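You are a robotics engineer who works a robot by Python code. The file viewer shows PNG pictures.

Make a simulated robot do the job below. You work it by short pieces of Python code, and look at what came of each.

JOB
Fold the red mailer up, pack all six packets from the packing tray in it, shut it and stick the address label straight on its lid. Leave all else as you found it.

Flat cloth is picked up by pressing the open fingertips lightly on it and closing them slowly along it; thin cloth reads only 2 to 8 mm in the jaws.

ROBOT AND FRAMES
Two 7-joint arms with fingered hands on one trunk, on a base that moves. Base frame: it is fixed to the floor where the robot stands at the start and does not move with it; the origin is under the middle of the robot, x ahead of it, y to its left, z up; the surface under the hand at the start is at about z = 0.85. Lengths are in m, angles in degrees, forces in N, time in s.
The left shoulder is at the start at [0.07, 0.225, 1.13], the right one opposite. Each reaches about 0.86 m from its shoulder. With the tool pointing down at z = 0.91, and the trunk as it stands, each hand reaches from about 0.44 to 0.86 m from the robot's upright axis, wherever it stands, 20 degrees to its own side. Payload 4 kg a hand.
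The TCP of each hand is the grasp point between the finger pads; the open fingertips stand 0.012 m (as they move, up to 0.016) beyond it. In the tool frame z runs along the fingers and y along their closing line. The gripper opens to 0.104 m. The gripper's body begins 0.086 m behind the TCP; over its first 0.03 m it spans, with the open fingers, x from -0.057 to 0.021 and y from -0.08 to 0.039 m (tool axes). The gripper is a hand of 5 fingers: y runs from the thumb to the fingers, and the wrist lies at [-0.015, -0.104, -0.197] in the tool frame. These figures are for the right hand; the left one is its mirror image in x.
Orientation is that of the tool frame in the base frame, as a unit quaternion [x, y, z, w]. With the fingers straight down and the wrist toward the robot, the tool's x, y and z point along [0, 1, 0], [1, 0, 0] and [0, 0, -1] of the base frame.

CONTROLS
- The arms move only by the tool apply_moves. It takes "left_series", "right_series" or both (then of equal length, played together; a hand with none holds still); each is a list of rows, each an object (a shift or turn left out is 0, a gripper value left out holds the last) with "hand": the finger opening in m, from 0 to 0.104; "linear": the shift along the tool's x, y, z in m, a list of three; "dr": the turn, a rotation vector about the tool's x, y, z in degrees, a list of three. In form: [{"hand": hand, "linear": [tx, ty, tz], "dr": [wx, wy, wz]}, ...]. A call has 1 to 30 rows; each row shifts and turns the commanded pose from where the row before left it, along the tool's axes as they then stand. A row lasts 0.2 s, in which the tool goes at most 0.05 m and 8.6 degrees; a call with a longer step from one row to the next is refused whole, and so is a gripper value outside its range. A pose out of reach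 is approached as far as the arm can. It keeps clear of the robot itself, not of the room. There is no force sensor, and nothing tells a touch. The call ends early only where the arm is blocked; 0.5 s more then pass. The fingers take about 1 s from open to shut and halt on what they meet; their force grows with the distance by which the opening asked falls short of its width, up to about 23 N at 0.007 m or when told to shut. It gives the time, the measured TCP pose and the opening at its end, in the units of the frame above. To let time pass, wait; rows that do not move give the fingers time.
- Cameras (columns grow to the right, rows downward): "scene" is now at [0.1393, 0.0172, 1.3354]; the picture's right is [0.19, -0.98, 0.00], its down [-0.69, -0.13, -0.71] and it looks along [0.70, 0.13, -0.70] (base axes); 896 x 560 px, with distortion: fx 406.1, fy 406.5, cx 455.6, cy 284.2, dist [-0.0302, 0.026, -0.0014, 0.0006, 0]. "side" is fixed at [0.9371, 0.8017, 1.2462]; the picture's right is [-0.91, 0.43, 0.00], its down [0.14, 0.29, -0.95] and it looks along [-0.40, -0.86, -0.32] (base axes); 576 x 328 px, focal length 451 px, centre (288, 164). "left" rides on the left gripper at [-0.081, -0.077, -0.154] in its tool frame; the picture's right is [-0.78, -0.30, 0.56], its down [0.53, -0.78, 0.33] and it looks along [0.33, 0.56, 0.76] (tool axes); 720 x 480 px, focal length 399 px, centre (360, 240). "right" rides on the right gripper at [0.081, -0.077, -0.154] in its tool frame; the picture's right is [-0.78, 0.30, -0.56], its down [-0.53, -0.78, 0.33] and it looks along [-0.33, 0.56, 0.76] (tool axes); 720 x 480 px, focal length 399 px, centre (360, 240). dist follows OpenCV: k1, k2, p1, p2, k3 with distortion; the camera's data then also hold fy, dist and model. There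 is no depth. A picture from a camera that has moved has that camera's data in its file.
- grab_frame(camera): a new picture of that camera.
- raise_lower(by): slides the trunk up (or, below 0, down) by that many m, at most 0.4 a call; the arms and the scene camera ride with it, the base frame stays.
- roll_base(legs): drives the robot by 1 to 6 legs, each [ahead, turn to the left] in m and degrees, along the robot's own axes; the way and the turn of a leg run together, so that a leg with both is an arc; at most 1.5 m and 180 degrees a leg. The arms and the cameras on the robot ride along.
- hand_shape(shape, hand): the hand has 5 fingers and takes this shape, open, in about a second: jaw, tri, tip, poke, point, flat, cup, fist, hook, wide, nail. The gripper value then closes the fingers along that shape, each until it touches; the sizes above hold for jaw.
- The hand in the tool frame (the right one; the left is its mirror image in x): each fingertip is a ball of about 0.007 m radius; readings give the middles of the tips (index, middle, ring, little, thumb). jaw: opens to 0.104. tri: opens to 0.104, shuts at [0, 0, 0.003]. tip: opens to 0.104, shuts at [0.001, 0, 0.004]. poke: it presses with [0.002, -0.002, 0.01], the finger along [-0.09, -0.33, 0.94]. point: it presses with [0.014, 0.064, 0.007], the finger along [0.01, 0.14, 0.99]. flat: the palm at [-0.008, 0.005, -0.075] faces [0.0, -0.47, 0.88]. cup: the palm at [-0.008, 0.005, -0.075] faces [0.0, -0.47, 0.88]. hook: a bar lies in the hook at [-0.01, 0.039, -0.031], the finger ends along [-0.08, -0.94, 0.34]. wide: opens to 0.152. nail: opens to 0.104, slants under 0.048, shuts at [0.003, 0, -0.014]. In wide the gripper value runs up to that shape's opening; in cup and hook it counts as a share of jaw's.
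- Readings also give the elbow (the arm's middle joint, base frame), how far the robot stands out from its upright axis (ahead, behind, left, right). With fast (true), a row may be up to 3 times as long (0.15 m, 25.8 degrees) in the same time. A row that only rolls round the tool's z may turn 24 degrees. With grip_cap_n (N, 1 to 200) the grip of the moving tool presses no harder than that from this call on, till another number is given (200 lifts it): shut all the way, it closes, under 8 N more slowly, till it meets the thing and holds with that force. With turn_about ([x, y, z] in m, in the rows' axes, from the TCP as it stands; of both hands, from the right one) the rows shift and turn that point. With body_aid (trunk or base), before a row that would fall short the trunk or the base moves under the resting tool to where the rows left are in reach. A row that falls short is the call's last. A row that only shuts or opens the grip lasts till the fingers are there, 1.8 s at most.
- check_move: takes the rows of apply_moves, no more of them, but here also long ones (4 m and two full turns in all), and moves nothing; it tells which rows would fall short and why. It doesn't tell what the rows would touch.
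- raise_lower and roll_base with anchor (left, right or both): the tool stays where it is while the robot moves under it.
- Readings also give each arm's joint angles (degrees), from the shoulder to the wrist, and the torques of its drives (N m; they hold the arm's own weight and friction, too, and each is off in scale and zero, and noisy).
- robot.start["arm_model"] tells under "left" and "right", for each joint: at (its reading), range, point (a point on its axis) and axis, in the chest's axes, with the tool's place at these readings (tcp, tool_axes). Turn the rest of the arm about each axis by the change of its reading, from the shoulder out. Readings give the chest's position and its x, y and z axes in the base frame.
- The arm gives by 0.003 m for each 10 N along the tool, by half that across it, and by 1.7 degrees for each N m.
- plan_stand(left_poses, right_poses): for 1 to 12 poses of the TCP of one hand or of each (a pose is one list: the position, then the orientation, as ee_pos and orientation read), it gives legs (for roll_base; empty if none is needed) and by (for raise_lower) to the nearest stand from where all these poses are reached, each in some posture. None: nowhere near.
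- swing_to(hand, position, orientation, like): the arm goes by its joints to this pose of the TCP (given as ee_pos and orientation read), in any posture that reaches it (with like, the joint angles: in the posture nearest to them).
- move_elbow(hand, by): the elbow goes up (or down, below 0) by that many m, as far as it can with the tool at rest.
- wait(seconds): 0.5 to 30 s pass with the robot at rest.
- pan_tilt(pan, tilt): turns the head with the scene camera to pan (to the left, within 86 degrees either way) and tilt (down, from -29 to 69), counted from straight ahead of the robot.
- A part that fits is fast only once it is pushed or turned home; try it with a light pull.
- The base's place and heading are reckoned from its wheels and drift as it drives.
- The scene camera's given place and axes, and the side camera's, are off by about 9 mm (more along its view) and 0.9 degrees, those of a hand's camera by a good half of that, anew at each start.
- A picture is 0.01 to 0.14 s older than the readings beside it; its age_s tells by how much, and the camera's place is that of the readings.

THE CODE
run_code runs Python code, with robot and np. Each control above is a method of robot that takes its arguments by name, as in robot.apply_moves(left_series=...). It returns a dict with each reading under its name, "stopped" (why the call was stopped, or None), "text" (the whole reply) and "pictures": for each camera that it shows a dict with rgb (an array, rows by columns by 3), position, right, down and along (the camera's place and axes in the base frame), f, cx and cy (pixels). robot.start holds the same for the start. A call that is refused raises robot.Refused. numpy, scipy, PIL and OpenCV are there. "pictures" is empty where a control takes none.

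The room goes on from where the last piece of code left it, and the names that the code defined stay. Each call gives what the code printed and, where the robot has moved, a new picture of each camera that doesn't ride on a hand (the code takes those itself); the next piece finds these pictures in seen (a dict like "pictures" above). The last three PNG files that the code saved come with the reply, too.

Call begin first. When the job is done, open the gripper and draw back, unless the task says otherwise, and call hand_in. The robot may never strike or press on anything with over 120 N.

Request:
begin()

```text
The code runs in /workdir/runs/start0.
time_s: 0.0
left_ee_pos: [0.5059, 0.2834, 1.09]
left_orientation: [0.707, 0.707, 0.0, -0.001]
left_gripper_width: 0.1036
left_shape: jaw
left_fingertips: [[-0.006, 0.0576, 0.0032], [0.0112, 0.0594, 0.0038], [0.0292, 0.0594, 0.0], [0.0425, 0.0574, -0.0201], [0.0005, -0.0593, 0.0026]]
left_joint angles: [64.8, 47.0, -22.8, 115.8, 59.2, -115.1, 38.0]
left_joint torques: [14.14, 3.86, 4.92, 0.47, -0.42, 0.51, -0.19]
left_elbow: [0.286, 0.4613, 1.0504]
right_ee_pos: [0.5742, -0.1625, 1.0682]
right_orientation: [0.707, 0.707, 0.001, 0.0]
right_gripper_width: 0.1035
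right_shape: jaw
right_fingertips: [[0.0056, 0.0581, 0.0031], [-0.0105, 0.0592, 0.0039], [-0.0287, 0.0598, -0.0005], [-0.043, 0.0566, -0.0198], [0.0001, -0.0585, 0.0015]]
right_joint angles: [68.7, 24.8, -33.4, 104.3, 40.5, -115.2, 40.5]
right_joint torques: [15.57, 1.21, 3.91, 1.86, -0.43, 0.57, 0.04]
right_elbow: [0.3564, -0.3554, 1.0386]
trunk travel left (down, up): [-0.625, 0.315]
robot x, y, heading: [-0.0032, 0.0026, -0.1]
stands out: [0.65, 0.27, 0.542, 0.429]
chest position: [-0.0009, -0.0006, 1.1298]
chest axes: [[1.0, 0.0, -0.0002], [0.0, 1.0, -0.0001], [0.0002, 0.0001, 1.0]]
head pan, tilt: [10.9, 44.7]
at 0 s; pictures: scene, side
```

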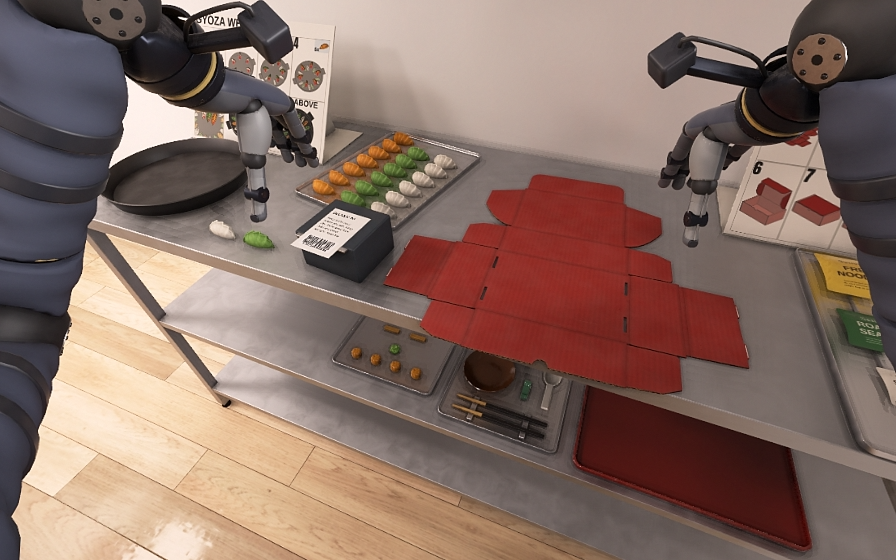

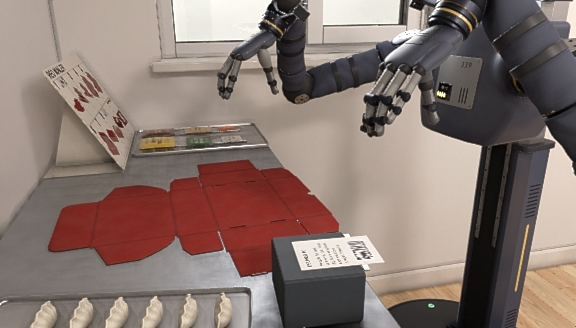

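```python
from PIL import Image
import json
print(robot.start.keys())
print(robot.start['arm_model'])
def save(p,name,scale=1,crop=None):
    im=Image.fromarray(p['rgb'] if isinstance(p,dict) else p)
    if crop: im=im.crop(crop)
    if scale!=1: im=im.resize((int(im.width*scale),int(im.height*scale)),Image.LANCZOS)
    im.save(name)
r=robot.grab_frame(camera='right')
print(r.keys()); print({k:v for k,v in r['pictures']['right'].items() if k!='rgb'})
save(r['pictures']['right'],'r.png')
r=robot.grab_frame(camera='left')
save(r['pictures']['left'],'l.png')
print({k:v for k,v in robot.start['pictures']['scene'].items() if k!='rgb'})
```

```text
dict_keys(['stopped', 'text', 'time_s', 'left_ee_pos', 'left_orientation', 'left_gripper_width', 'left_shape', 'left_fingertips', 'left_joint angles', 'left_joint torques', 'left_elbow', 'right_ee_pos', 'right_orientation', 'right_gripper_width', 'right_shape', 'right_fingertips', 'right_joint angles', 'right_joint torques', 'right_elbow', 'trunk travel left (down, up)', 'robot x, y, heading', 'stands out', 'chest position', 'chest axes', 'head pan, tilt', 'pictures', 'arm_model'])
{'left': {'at': [64.84, 47.05, -22.8, 115.85, 59.19, -115.13, 37.96], 'range': [[-66.0, 170.0], [-23.0, 147.0], [-147.0, 147.0], [2.0, 144.0], [-164.0, 164.0], [-115.0, 115.0], [-172.0, 172.0]], 'point': [[0.0698, 0.1549, 0.0001], [0.0698, 0.2249, 0.0001], [0.1308, 0.2974, -0.0286], [0.2863, 0.4612, -0.0812], [0.3343, 0.4168, -0.0039], [0.4006, 0.2995, 0.1581], [0.4337, 0.2995, 0.1142]], 'axis': [[0.0, -1.0, -0.0001], [0.425, -0.0001, 0.9052], [-0.6168, -0.732, 0.2896], [0.4461, -0.6281, -0.6376], [-0.3147, 0.5568, -0.7687], [-0.4911, -0.7886, -0.3701], [-0.6017, -0.0002, 0.7987]], 'slides': [False, False, False, False, False, False, False], 'tcp': [0.505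, 0.2845, -0.0391], 'tool_axes': [[-0.0003, 1.0, 0.0], [1.0, 0.0003, -0.0001], [-0.0001, 0.0, -1.0]]}, 'right': {'at': [68.66, 24.84, -33.39, 104.33, 40.46, -115.17, 40.51], 'range': [[-66.0, 170.0], [-23.0, 147.0], [-147.0, 147.0], [2.0, 144.0], [-164.0, 164.0], [-115.0, 115.0], [-172.0, 172.0]], 'point': [[0.0698, -0.1551, 0.0001], [0.0698, -0.2251, 0.0001], [0.1535, -0.2667, -0.0326], [0.3591, -0.3537, -0.095], [0.4072, -0.3011, -0.0232], [0.4691, -0.1772, 0.1357], [0.5022, -0.1772, 0.0918]], 'axis': [[0.0, -1.0, -0.0001], [-0.3638, 0.0001, -0.9315], [0.8453, -0.4201, -0.3301], [-0.1265, -0.7577, 0.6402], [0.2937, 0.5878, 0.7538], [0.5186, -0.7604, 0.3909], [0.6019, -0.0001, -0.7986]], 'slides': [False, False, False, False, False, False, False], 'tcp': [0.5736, -0.1622, -0.0615], 'tool_axes': [[0.0001, 1.0, 0.0], [1.0, -0.0001, 0.0001], [0.0001, 0.0, -1.0]]}}
dict_keys(['stopped', 'text', 'taken', 'pictures'])
{'position': array([ 0.4967, -0.0809,  1.2216]), 'right': array([ 0.2958, -0.7763,  0.5567]), 'down': array([-0.7769, -0.5345, -0.3327]), 'along': array([ 0.5559, -0.334 , -0.7612]), 'f': 398.9, 'cx': 360.0, 'cy': 240.0, 'age_s': 0.118}
{'position': array([0.1393, 0.0172, 1.3354]), 'right': array([ 0.1889, -0.982 ,  0.    ]), 'down': array([-0.6909, -0.1329, -0.7106]), 'along': array([ 0.6978,  0.1342, -0.7036]), 'f': 406.1, 'cx': 455.6, 'cy': 284.2, 'fy': 406.5, 'dist': array([-0.0302,  0.026 , -0.0014,  0.0006,  0.    ]), 'model': 'radial', 'age_s': 0.101}
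at 0 s; pictures: r.png, l.png
```

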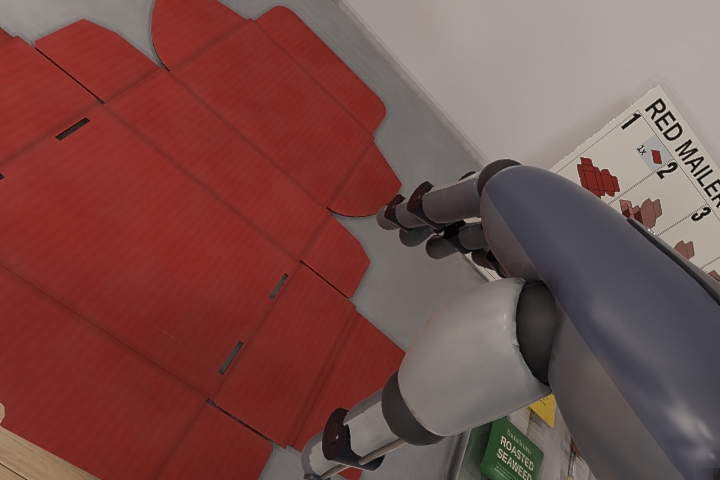

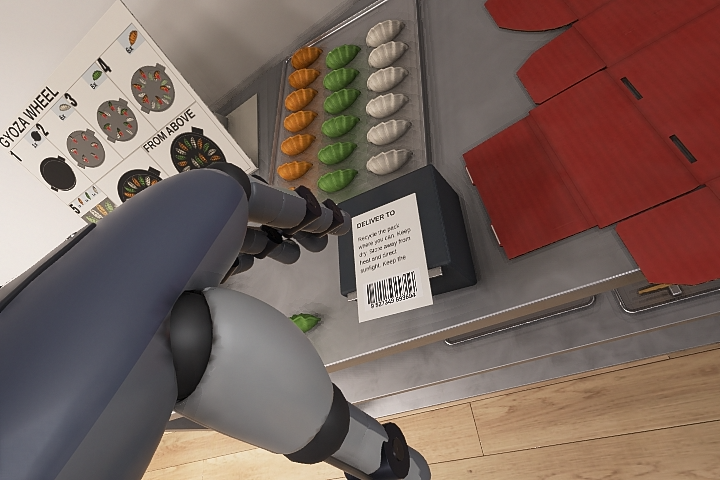

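```python
from scipy.spatial.transform import Rotation as Rot, Slerp
import cv2
np.set_printoptions(precision=4,suppress=True,linewidth=150)
S=dict(robot.start)
def upd(r):
    for k,v in r.items():
        if k not in('pictures',): S[k]=v
    if r.get('stopped'): print('STOPPED:',r['stopped'])
    return r
def pose(h): return np.array(S[h+'_ee_pos'],float), Rot.from_quat(S[h+'_orientation']).as_matrix()
def grab(c):
    return robot.grab_frame(camera=c)['pictures'][c]
def ray(p,u,v):
    if 'dist' in p:
        K=np.array([[p['f'],0,p['cx']],[0,p.get('fy',p['f']),p['cy']],[0,0,1]])
        x,y=cv2.undistortPoints(np.array([[[u,v]]],float),K,np.array(p['dist']))[0,0]
    else:
        x,y=(u-p['cx'])/p['f'],(v-p['cy'])/p['f']
    d=np.array(p['along'])+x*np.array(p['right'])+y*np.array(p['down'])
    return np.array(p['position']),d/np.linalg.norm(d)
def onz(p,u,v,z=0.85):
    o,d=ray(p,u,v); return o+d*(z-o[2])/d[2]
def proj(p,X):
    X=np.atleast_2d(X)-np.array(p['position'])
    c=np.stack([X@p['right'],X@p['down'],X@p['along']],1)
    K=np.array([[p['f'],0,p['cx']],[0,p.get('fy',p['f']),p['cy']],[0,0,1]])
    uv,_=cv2.projectPoints(c,np.zeros(3),np.zeros(3),K,np.array(p.get('dist',np.zeros(5)),float))
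    return uv[:,0]
def tri(*obs):
    A=np.zeros((3,3));b=np.zeros(3);rs=[]
    for p,u,v in obs:
        o,d=ray(p,u,v);M=np.eye(3)-np.outer(d,d);A+=M;b+=M@o;rs.append((o,M))
    X=np.linalg.solve(A,b)
    return X,[round(float(np.linalg.norm(M@(X-o))),4) for o,M in rs]
P0=robot.start['pictures']['scene']; PS0=robot.start['pictures']['side']
PR0=grab('right');PL0=grab('left')
r=upd(robot.pan_tilt(pan=-30,tilt=35))
p=grab('scene'); save(p,'a.png',2)
```

```text
at 1 s; pictures: scene, side, a.png
```

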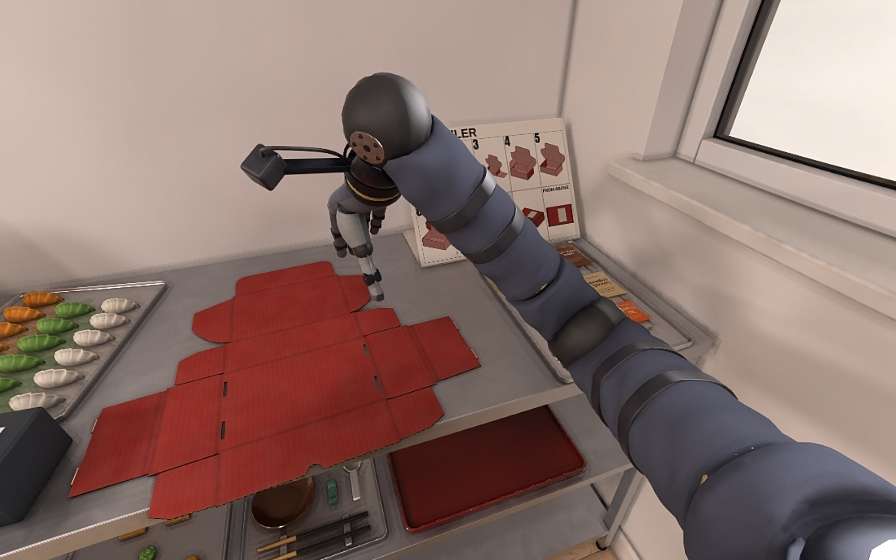

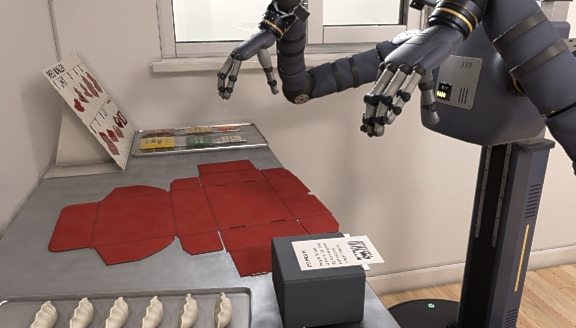

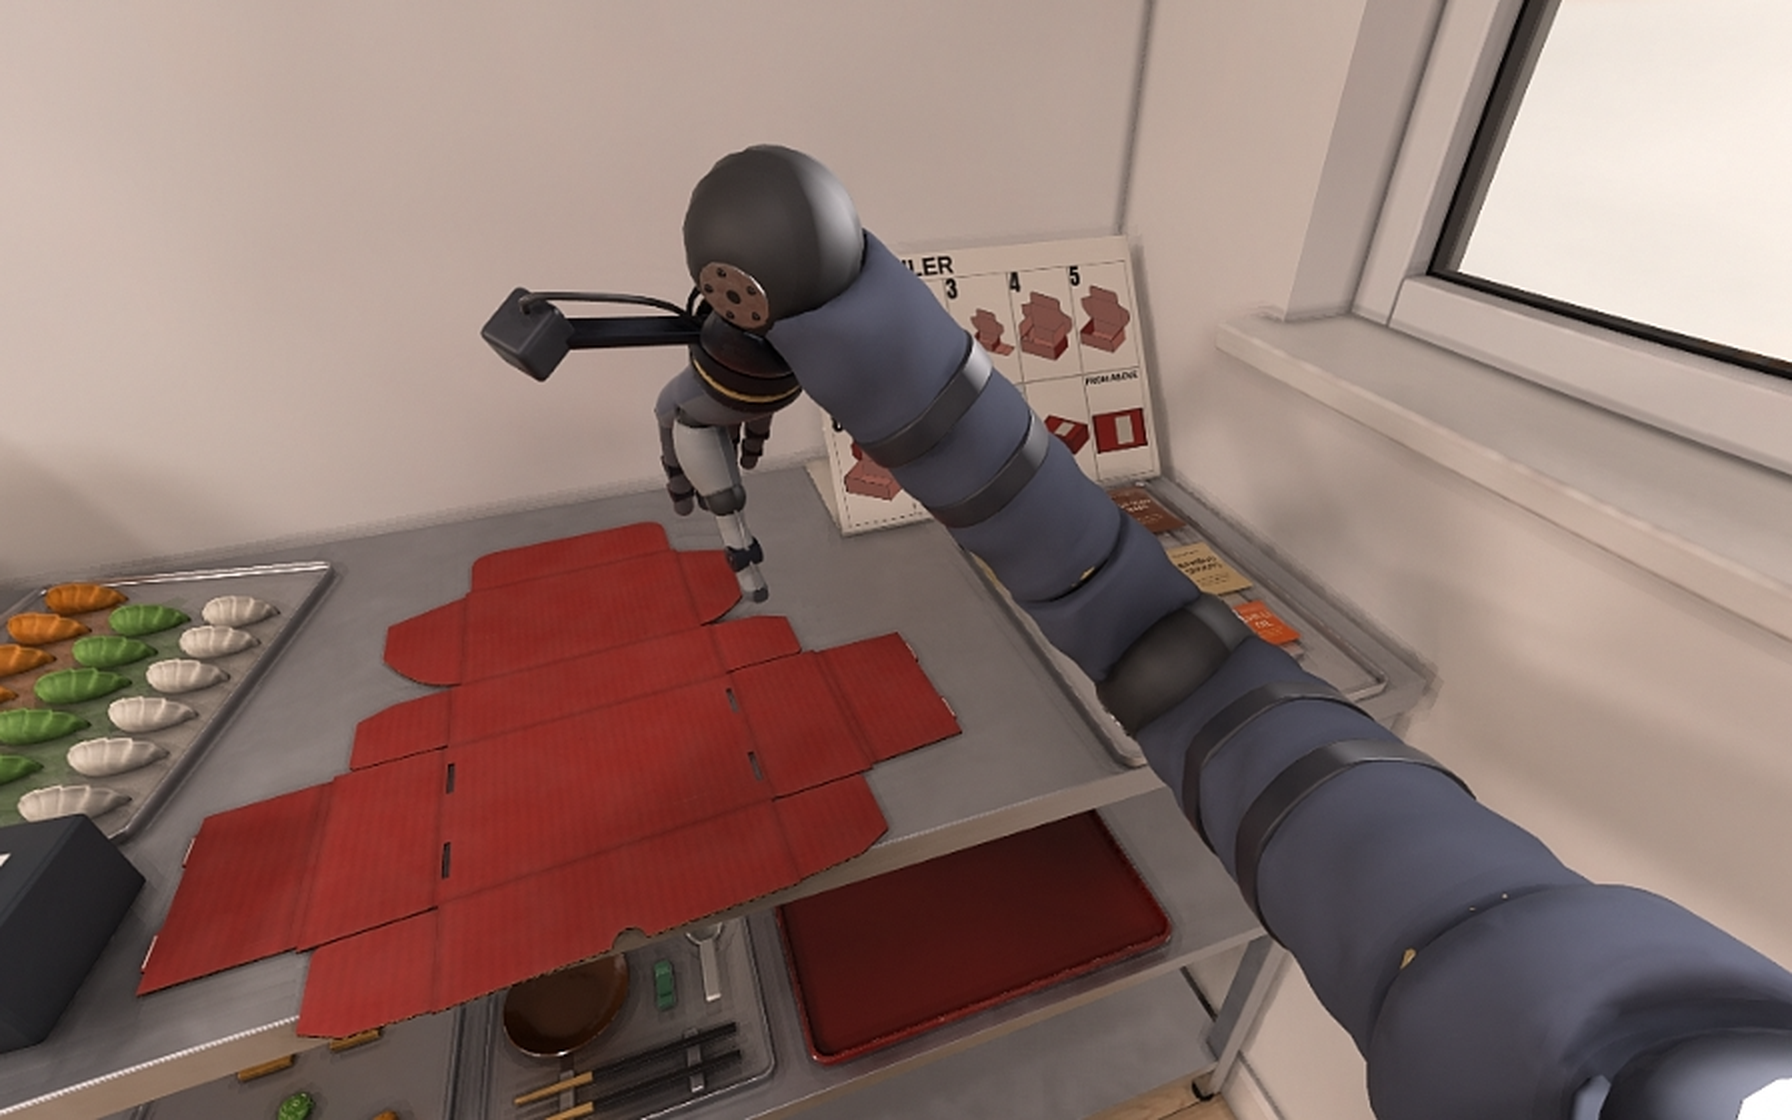

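```python
P1=p
CMD={h:pose(h) for h in('left','right')}
def sync(h=None):
    for k in ([h] if h else ['left','right']): CMD[k]=pose(k)
def interp(p0,R0,p1,R1,n):
    rv=Rot.from_matrix(R0.T@R1).as_rotvec()
    return [(p0+(p1-p0)*i/n, R0@Rot.from_rotvec(rv*i/n).as_matrix()) for i in range(1,n+1)]
def nsteps(p0,R0,p1,R1,step,ang):
    return max(1,int(np.ceil(max(np.linalg.norm(p1-p0)/step,np.degrees(Rot.from_matrix(R0.T@R1).magnitude())/ang)-1e-9)))
def torows(p0,R0,poses,hand=None):
    rows=[]
    for i,(p,R) in enumerate(poses):
        row={'linear':[float(x) for x in R0.T@(p-p0)],'dr':[float(x) for x in np.degrees(Rot.from_matrix(R0.T@R).as_rotvec())]}
        if hand is not None: row['hand']=float(hand[i] if hasattr(hand,'__len__') else hand)
        rows.append(row);p0,R0=p,R
    return rows
def path(h,wps,step=0.03,ang=7,start=None):
    p0,R0=start or pose(h);out=[]
    for w in wps:
        p1=np.array(w[0],float) if w[0] is not None else p0
        R1=w[1] if len(w)>1 and w[1] is not None else R0
        out+=interp(p0,R0,p1,R1,nsteps(p0,R0,p1,R1,step,ang));p0,R0=p1,R1
    return out
def rep(h):
    p,R=pose(h);pc,Rc=CMD[h]
    print(h,'at',p,'err',(p-pc).round(4),'ang %.1f'%np.degrees(Rot.from_matrix(R.T@Rc).magnitude()),'w',S[h+'_gripper_width'],'q',S[h+'_joint angles'])
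def check(h,wps):
    p0,R0=pose(h);ps=[]
    pp,RR=p0,R0
    for w in wps:
        pp=np.array(w[0],float) if w[0] is not None else pp
        RR=w[1] if len(w)>1 and w[1] is not None else RR
        ps.append((pp,RR))
    r=robot.check_move(**{h+'_series':torows(p0,R0,ps)})
    return r['text']
for n,uv in dict(cardL=(422,266),cardR=(580,238),trayFL=(565,382),trayFR=(692,343),tableFR=(718,338)).items(): print(n,onz(P1,*uv))
for n,uv in dict(a=(421,328),b=(680,392),c=(385,286),d=(749,368),e=(533,176),f=(623,187),bFL=(475,316),bFR=(627,345),bBL=(498,249),bBR=(627,274)).items(): print(n,onz(P0,*uv))
print(robot.check_move(right_series=[{'linear':[0,0,-0.02]}]))
```

```text
cardL [ 0.8554 -0.3756  0.85  ]
cardR [ 0.7728 -0.786   0.85  ]
trayFL [ 0.4299 -0.4217  0.85  ]
trayFR [ 0.3833 -0.6809  0.85  ]
tableFR [ 0.3677 -0.7338  0.85  ]
a [0.517  0.1439 0.85  ]
b [ 0.4748 -0.2261  0.85  ]
c [0.5938 0.2263 0.85  ]
d [ 0.5331 -0.3296  0.85  ]
e [1.0059 0.0004 0.85  ]
f [ 0.9966 -0.2016  0.85  ]
bFL [0.5566 0.0663 0.85  ]
bFR [ 0.5428 -0.1638  0.85  ]
bBL [0.727  0.0498 0.85  ]
bBR [ 0.702  -0.1799  0.85  ]
{'stopped': None, 'text': 'every row is in reach\nright fingertips at the last pose, as now bent (base frame): [[0.632, -0.156, 1.085], [0.633, -0.173, 1.084], [0.633, -0.19, 1.088], [0.631, -0.205, 1.107], [0.515, -0.162, 1.086]]', 'every row is in reach': '', 'right fingertips at the last pose, as now bent (base frame)': [[0.632, -0.156, 1.085], [0.633, -0.173, 1.084], [0.633, -0.19, 1.088], [0.631, -0.205, 1.107], [0.515, -0.162, 1.086]], 'pictures': {}}
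at 1 s; pictures: scene, side
```

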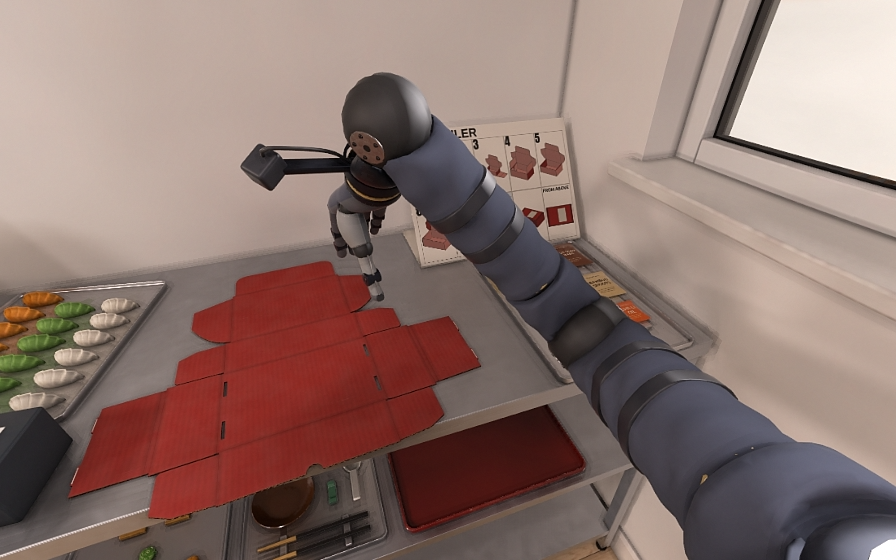

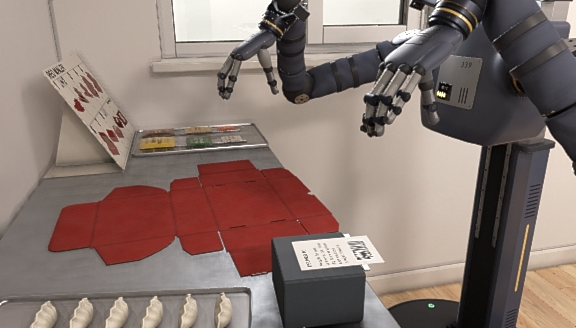

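```python
RD=np.array([[0,1,0],[1,0,0],[0,0,-1]],float)
def Rx(a): return Rot.from_euler('x',a,degrees=True).as_matrix()
def Ry(a): return Rot.from_euler('y',a,degrees=True).as_matrix()
def Rz(a): return Rot.from_euler('z',a,degrees=True).as_matrix()
def ori(yaw=0,pitch=0,roll=0):
    # yaw about base z, pitch: fingers swing forward, roll about fingers' own axis
    return Rz(yaw)@Ry(-pitch)@RD@Rz(roll)
def play(paths,hands=None,verbose=True,**kw):
    # paths: dict hand -> list of poses
    hands=hands or {}
    n=max(len(v) for v in paths.values())
    paths={h:list(v)+[v[-1]]*(n-len(v)) for h,v in paths.items()}
    for i in range(0,n,30):
        a={}
        for h,v in paths.items():
            hd=hands.get(h)
            if hd is not None and hasattr(hd,'__len__'): hd=(list(hd)+[hd[-1]]*n)[i:i+30]
            a[h+'_series']=torows(*CMD[h],v[i:i+30],hd)
        r=upd(robot.apply_moves(**a,**kw))
        for h,v in paths.items(): CMD[h]=v[i:i+30][-1]
        bad=bool(r.get('stopped')) or 'short' in r['text']
        if bad:
            print(r['text'][:900])
            for h in paths: rep(h)
            for h in paths: sync(h)
            return False
    if verbose:
        for h in paths: rep(h)
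    return True
def go(h,*wps,step=0.03,ang=7,hand=None,**kw):
    return play({h:path(h,wps,step,ang,start=CMD[h])},{h:hand},**kw)
def grip(h,w,**kw):
    r=upd(robot.apply_moves(**{h+'_series':[{'hand':w}]},**kw)); print(h,'w',S[h+'_gripper_width']); return r
R=ori(-35,25)
print(check('right',[((0.58,-0.45,1.08),R)]))
```

```text
every row is in reach
right fingertips at the last pose, as now bent (base frame): [[0.627, -0.476, 1.102], [0.618, -0.49, 1.102], [0.607, -0.503, 1.105], [0.591, -0.51, 1.122], [0.536, -0.419, 1.054]]
at 1 s; pictures: scene, side
```

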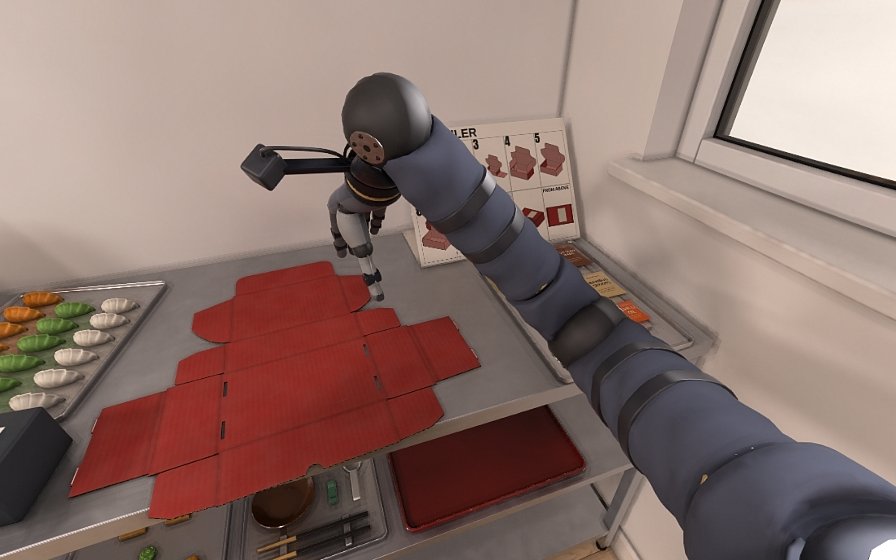

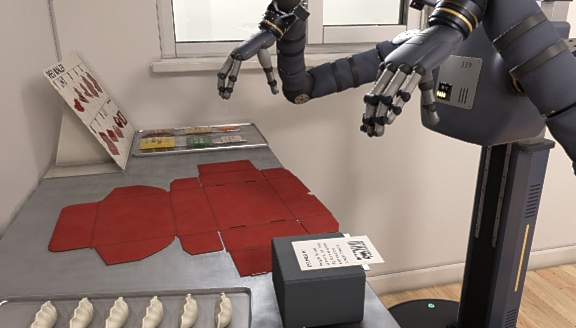

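```python
go('right',((0.63,-0.46,1.02),ori(-25,15)))
p=grab('right'); save(p,'a.png',2); print(S['right_elbow'])
```

```text
right at [ 0.63   -0.4588  1.021 ] err [0.     0.0012 0.001 ] ang 0.3 w 0.1038 q [54.6, 58.6, -30.2, 96.1, 36.6, -81.0, 41.3]
[0.227, -0.5016, 1.0386]
at 4 s; pictures: scene, side, a.png
```

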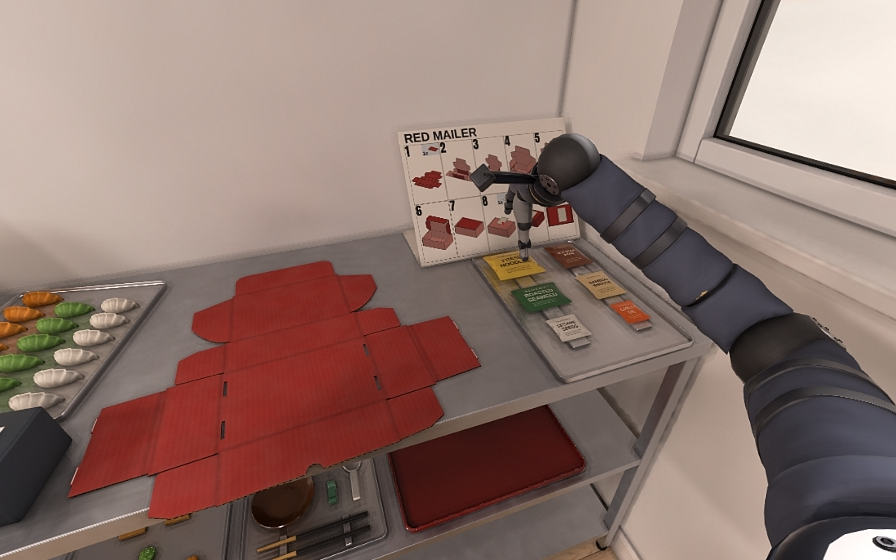

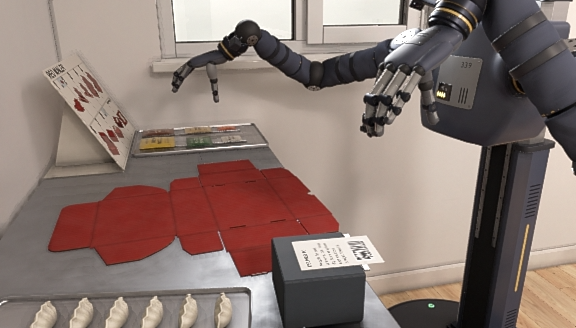

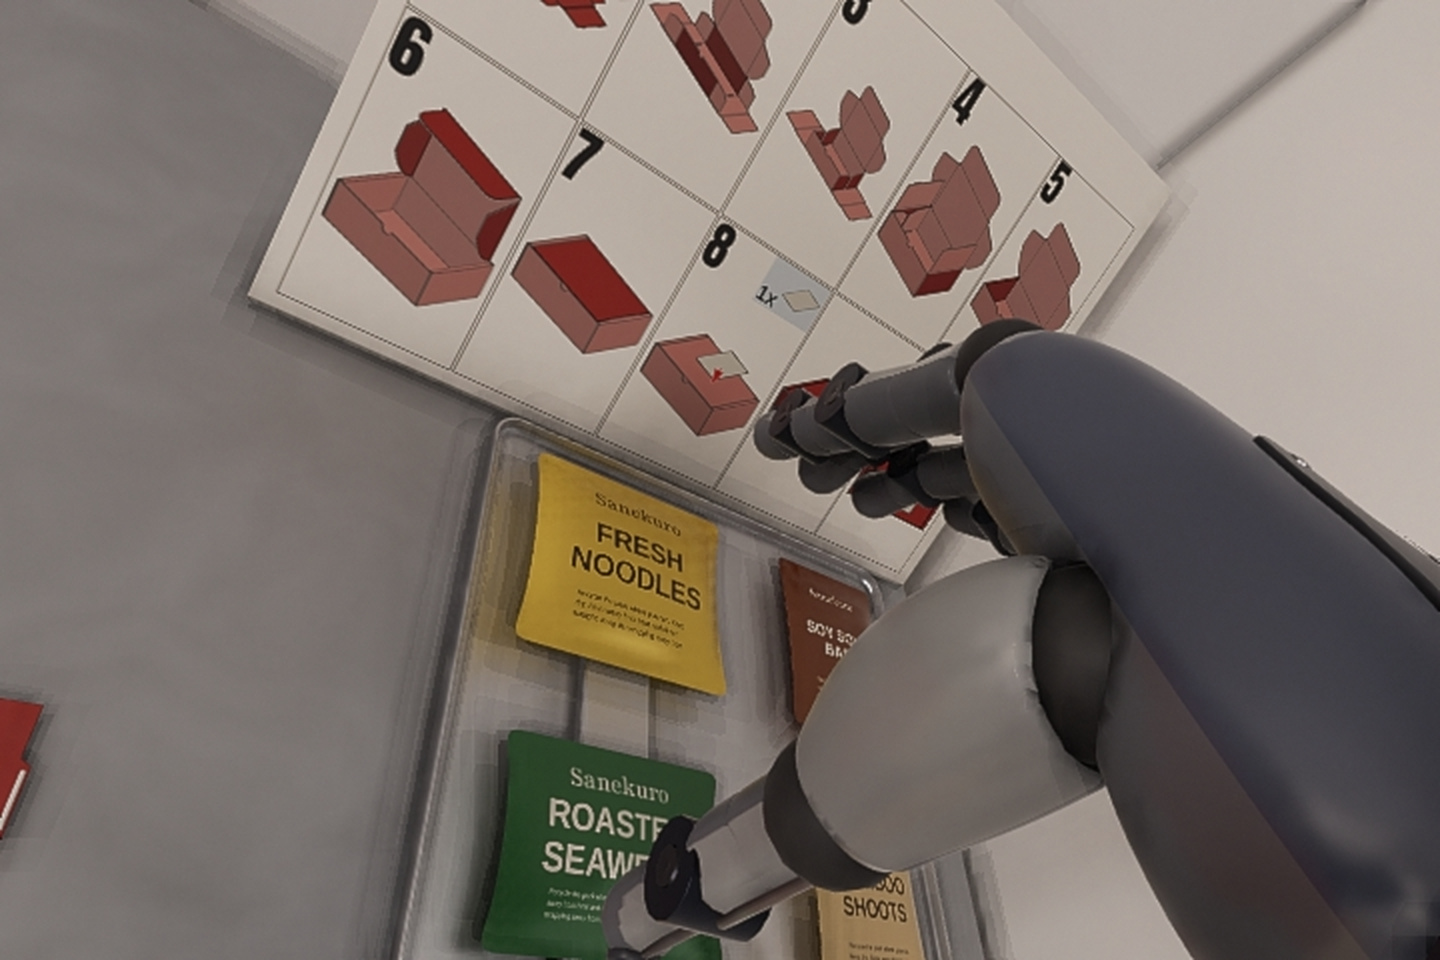

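```python
PT1=p
go('right',((0.70,-0.47,1.07),ori(-22,36)))
p=grab('right'); save(p,'a.png',2.5,(0,0,720,400)); print(S['right_elbow'])
q=grab('scene'); save(q,'b.png',4,(390,110,700,390))
```

```text
right at [ 0.6988 -0.4698  1.0716] err [-0.0012  0.0002  0.0016] ang 0.2 w 0.1038 q [54.8, 54.6, -30.2, 91.3, 20.9, -61.6, 42.6]
[0.2423, -0.4898, 1.0281]
at 5 s; pictures: scene, side, a.png, b.png
```

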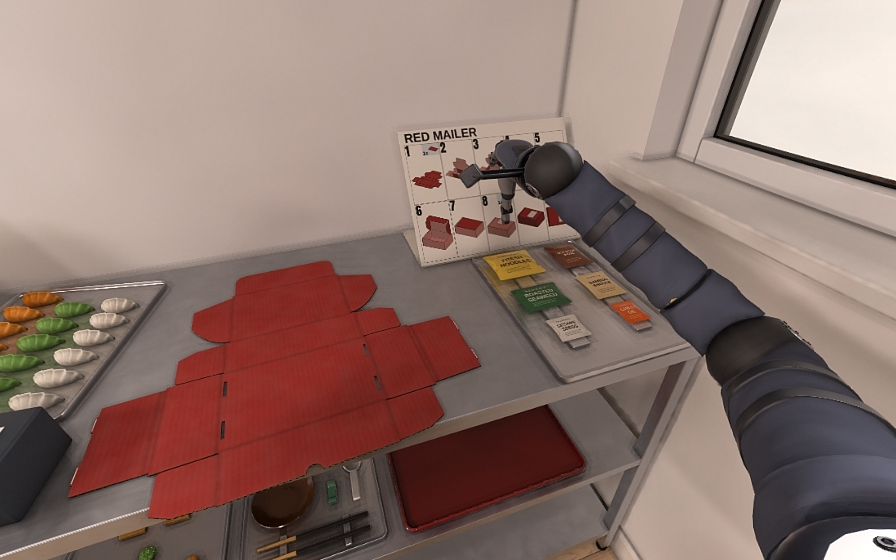

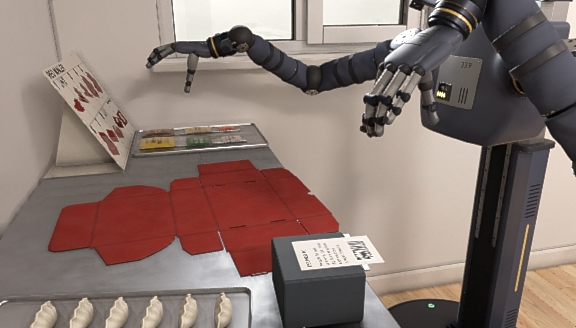

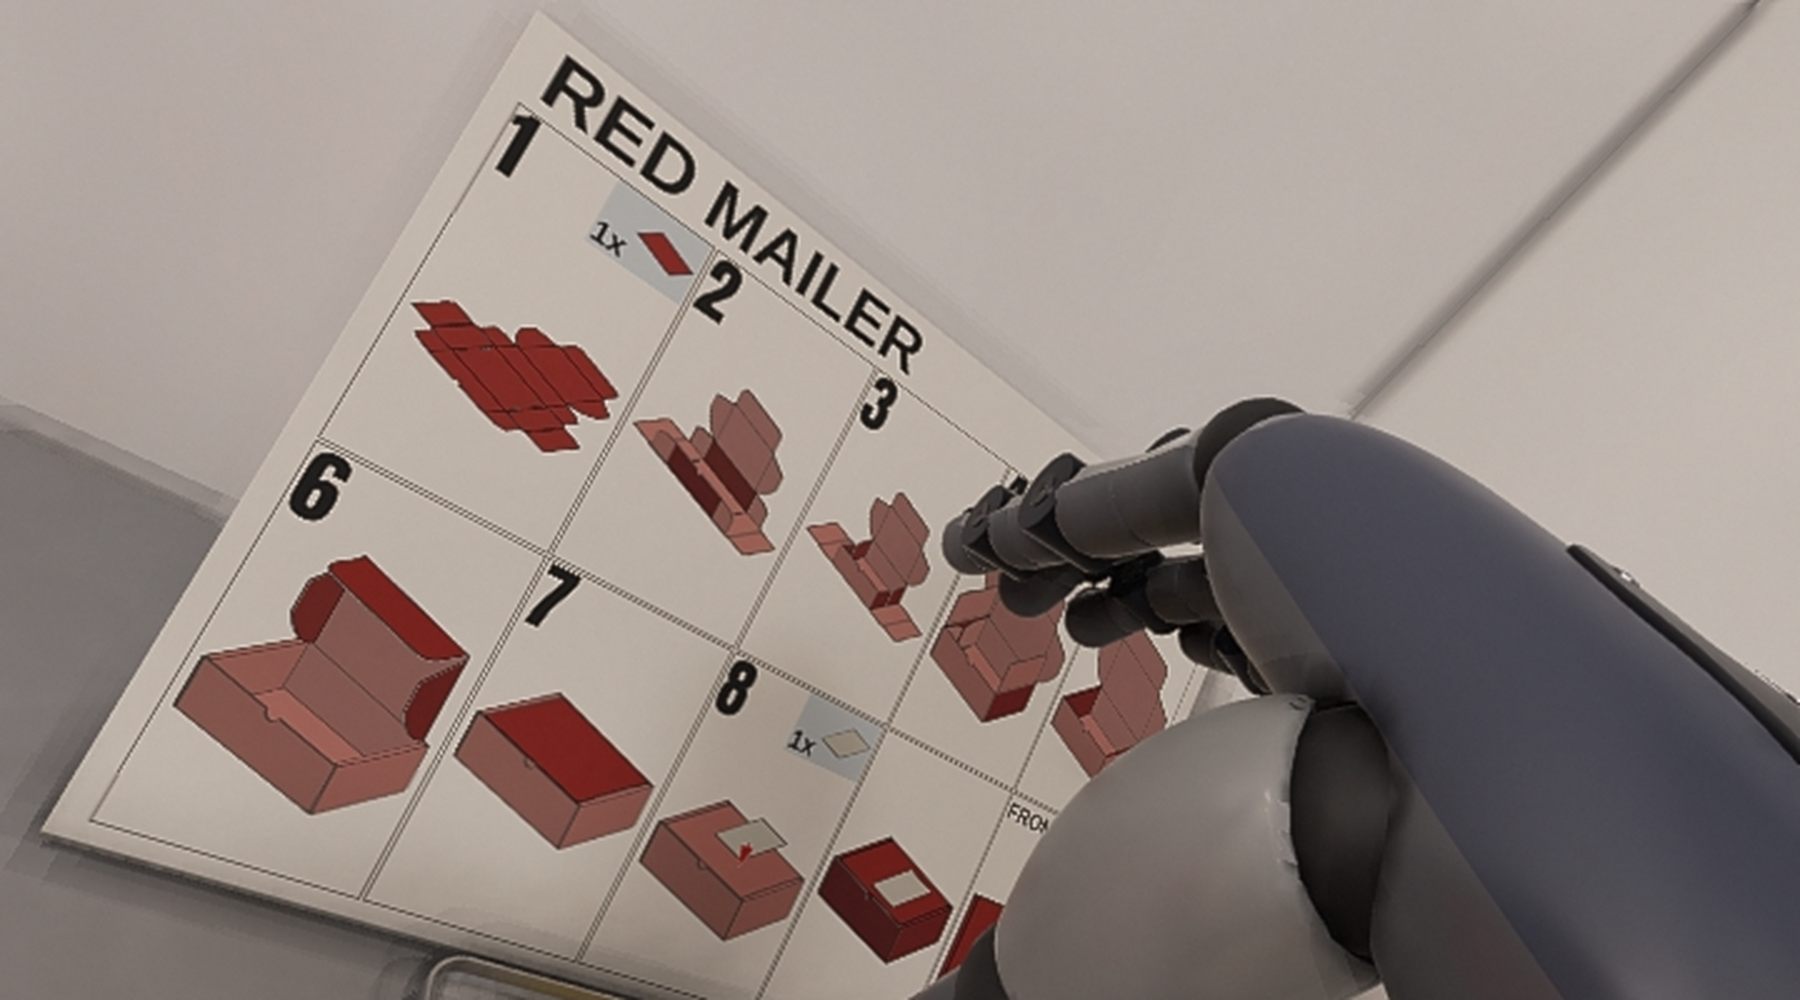

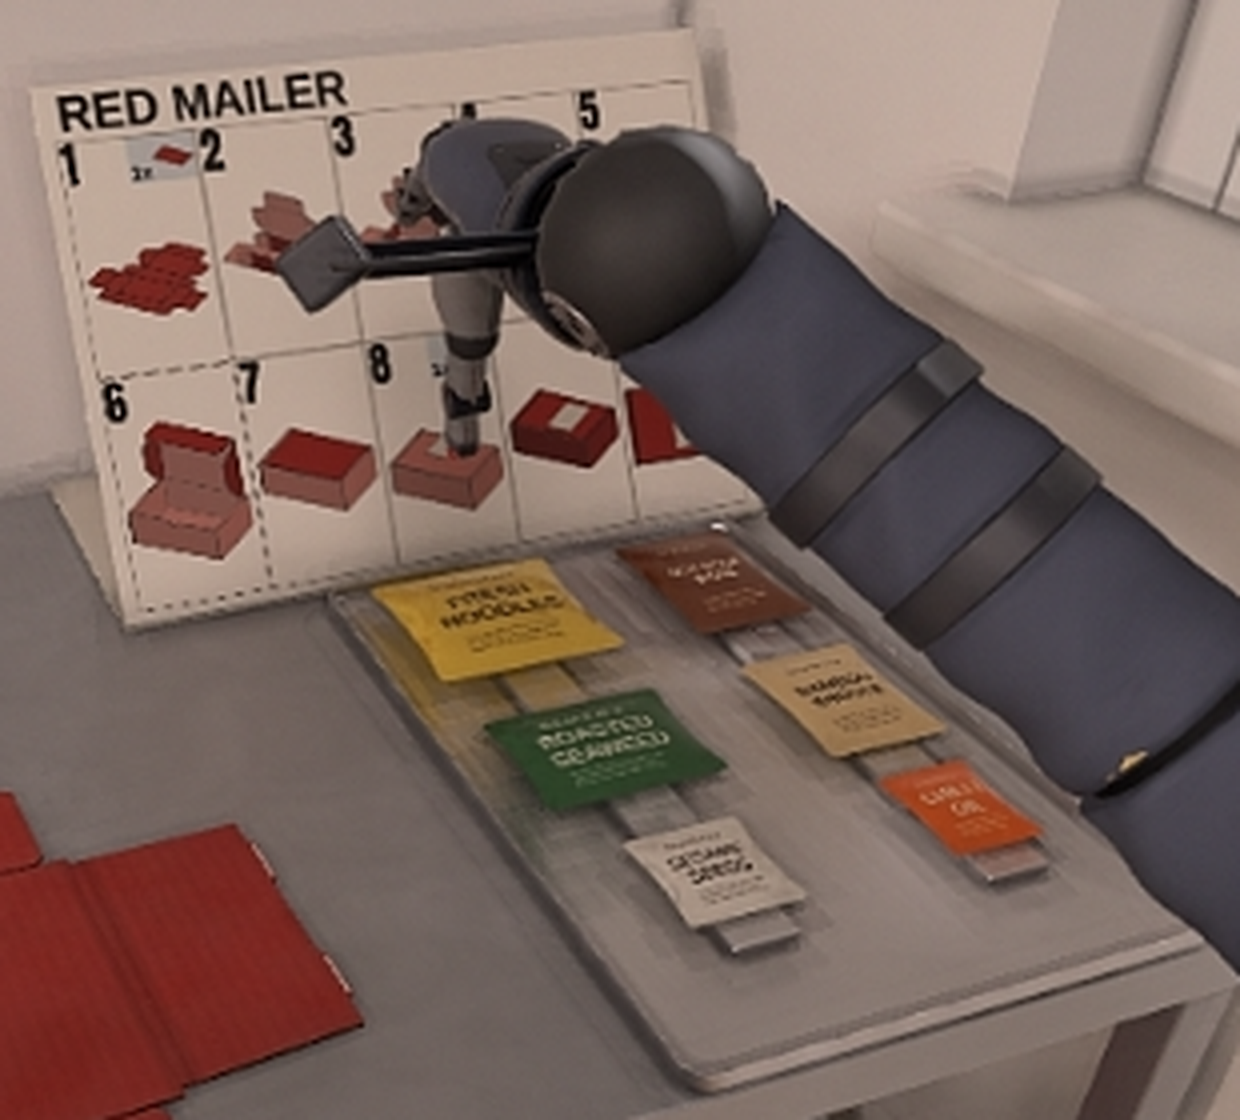

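```python
go('right',((0.60,-0.40,1.08),ori(-10,15)),((0.62,-0.33,1.05),ori(0,0)))
upd(robot.pan_tilt(pan=-5,tilt=45))
P2=grab('scene')
def ortho(p,x0,x1,y0,y1,z=0.853,res=0.0005,grid=0.05):
    xs=np.arange(x1,x0,-res); ys=np.arange(y1,y0,-res)
    X,Y=np.meshgrid(xs,ys,indexing='ij')
    uv=proj(p,np.stack([X.ravel(),Y.ravel(),np.full(X.size,z)],1)).reshape(X.shape+(2,)).astype(np.float32)
    im=cv2.remap(np.ascontiguousarray(p['rgb']),uv[...,0],uv[...,1],cv2.INTER_CUBIC)
    if grid:
        for gx in np.arange(np.ceil(x0/grid)*grid,x1,grid):
            for gy in np.arange(np.ceil(y0/grid)*grid,y1,grid):
                cv2.drawMarker(im,(int(round((y1-gy)/res)),int(round((x1-gx)/res))),(0,255,255),cv2.MARKER_CROSS,7,1)
            cv2.putText(im,'%.2f'%gx,(0,int((x1-gx)/res)),0,0.45,(255,255,0),1)
        for gy in np.arange(np.ceil(y0/grid)*grid,y1,grid):
            cv2.putText(im,'%.2f'%gy,(int((y1-gy)/res)-15,12),0,0.45,(255,255,0),1)
    return im
save(ortho(P2,0.42,1.1,-0.4,0.35),'a.png')
```

```text
right at [ 0.619  -0.3287  1.0483] err [-0.001   0.0013 -0.0017] ang 0.3 w 0.1038 q [69.6, 47.2, -36.4, 91.6, 54.9, -94.9, 25.1]
at 9 s; pictures: scene, side, a.png
```

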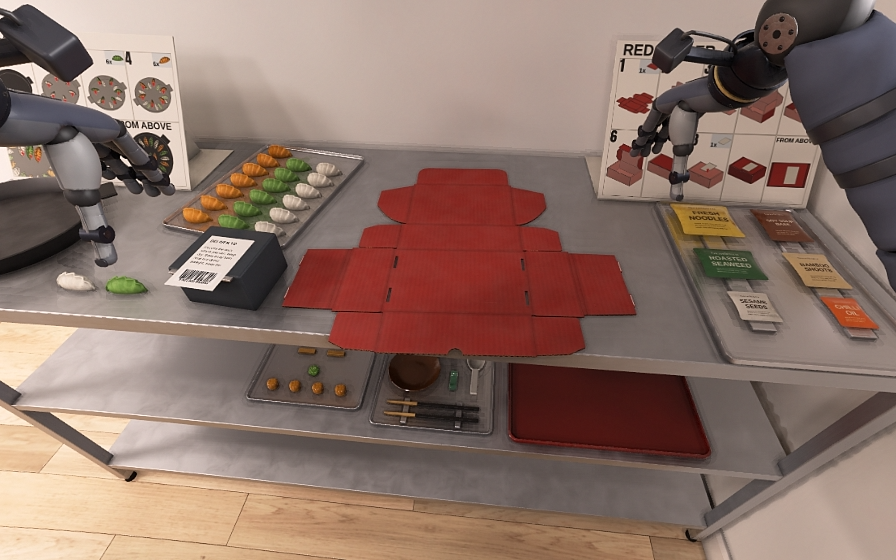

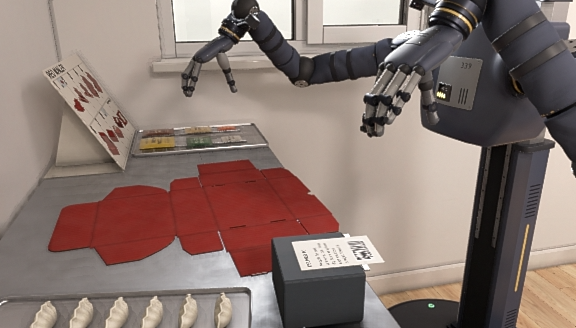

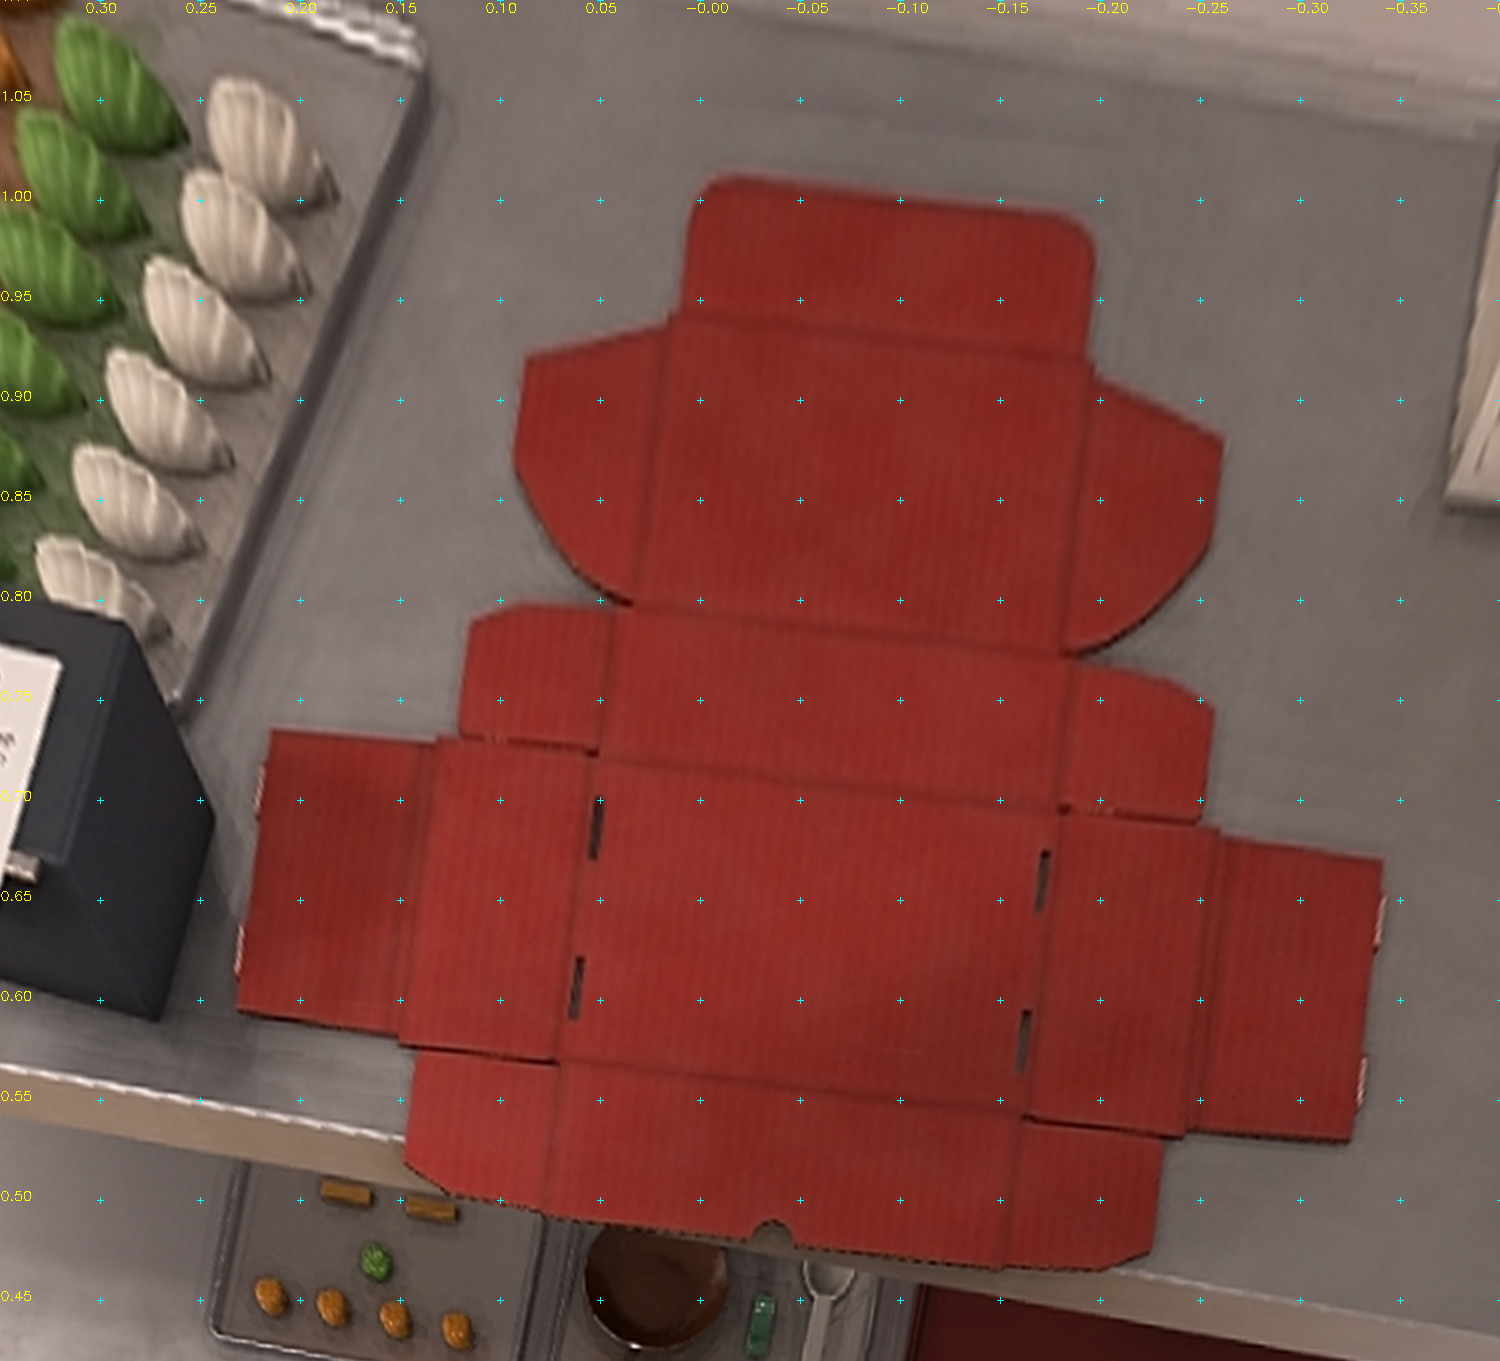

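```python
go('right',((0.60,-0.36,0.97),ori(0,0)))
PA=grab('right'); save(PA,'a.png',2)
go('right',((0.62,-0.12,0.97),ori(0,0)))
PB=grab('right'); save(PB,'b.png',2)
go('right',((0.80,-0.25,0.97),ori(0,10)))
PC=grab('right'); save(PC,'c.png',2)
```

```text
right at [ 0.5991 -0.3596  0.9704] err [-0.0009  0.0004  0.0004] ang 0.3 w 0.1038 q [55.3, 55.2, -33.7, 97.6, 55.4, -84.4, 25.2]
right at [ 0.6204 -0.119   0.9732] err [0.0004 0.001  0.0032] ang 0.5 w 0.1038 q [66.4, 25.3, -49.5, 96.2, 38.0, -97.3, 47.3]
right at [ 0.7994 -0.2507  0.9698] err [-0.0006 -0.0007 -0.0002] ang 0.5 w 0.1038 q [74.3, 22.2, -45.1, 51.3, 38.9, -63.7, 17.6]
at 14 s; pictures: scene, side, a.png, b.png, c.png
```

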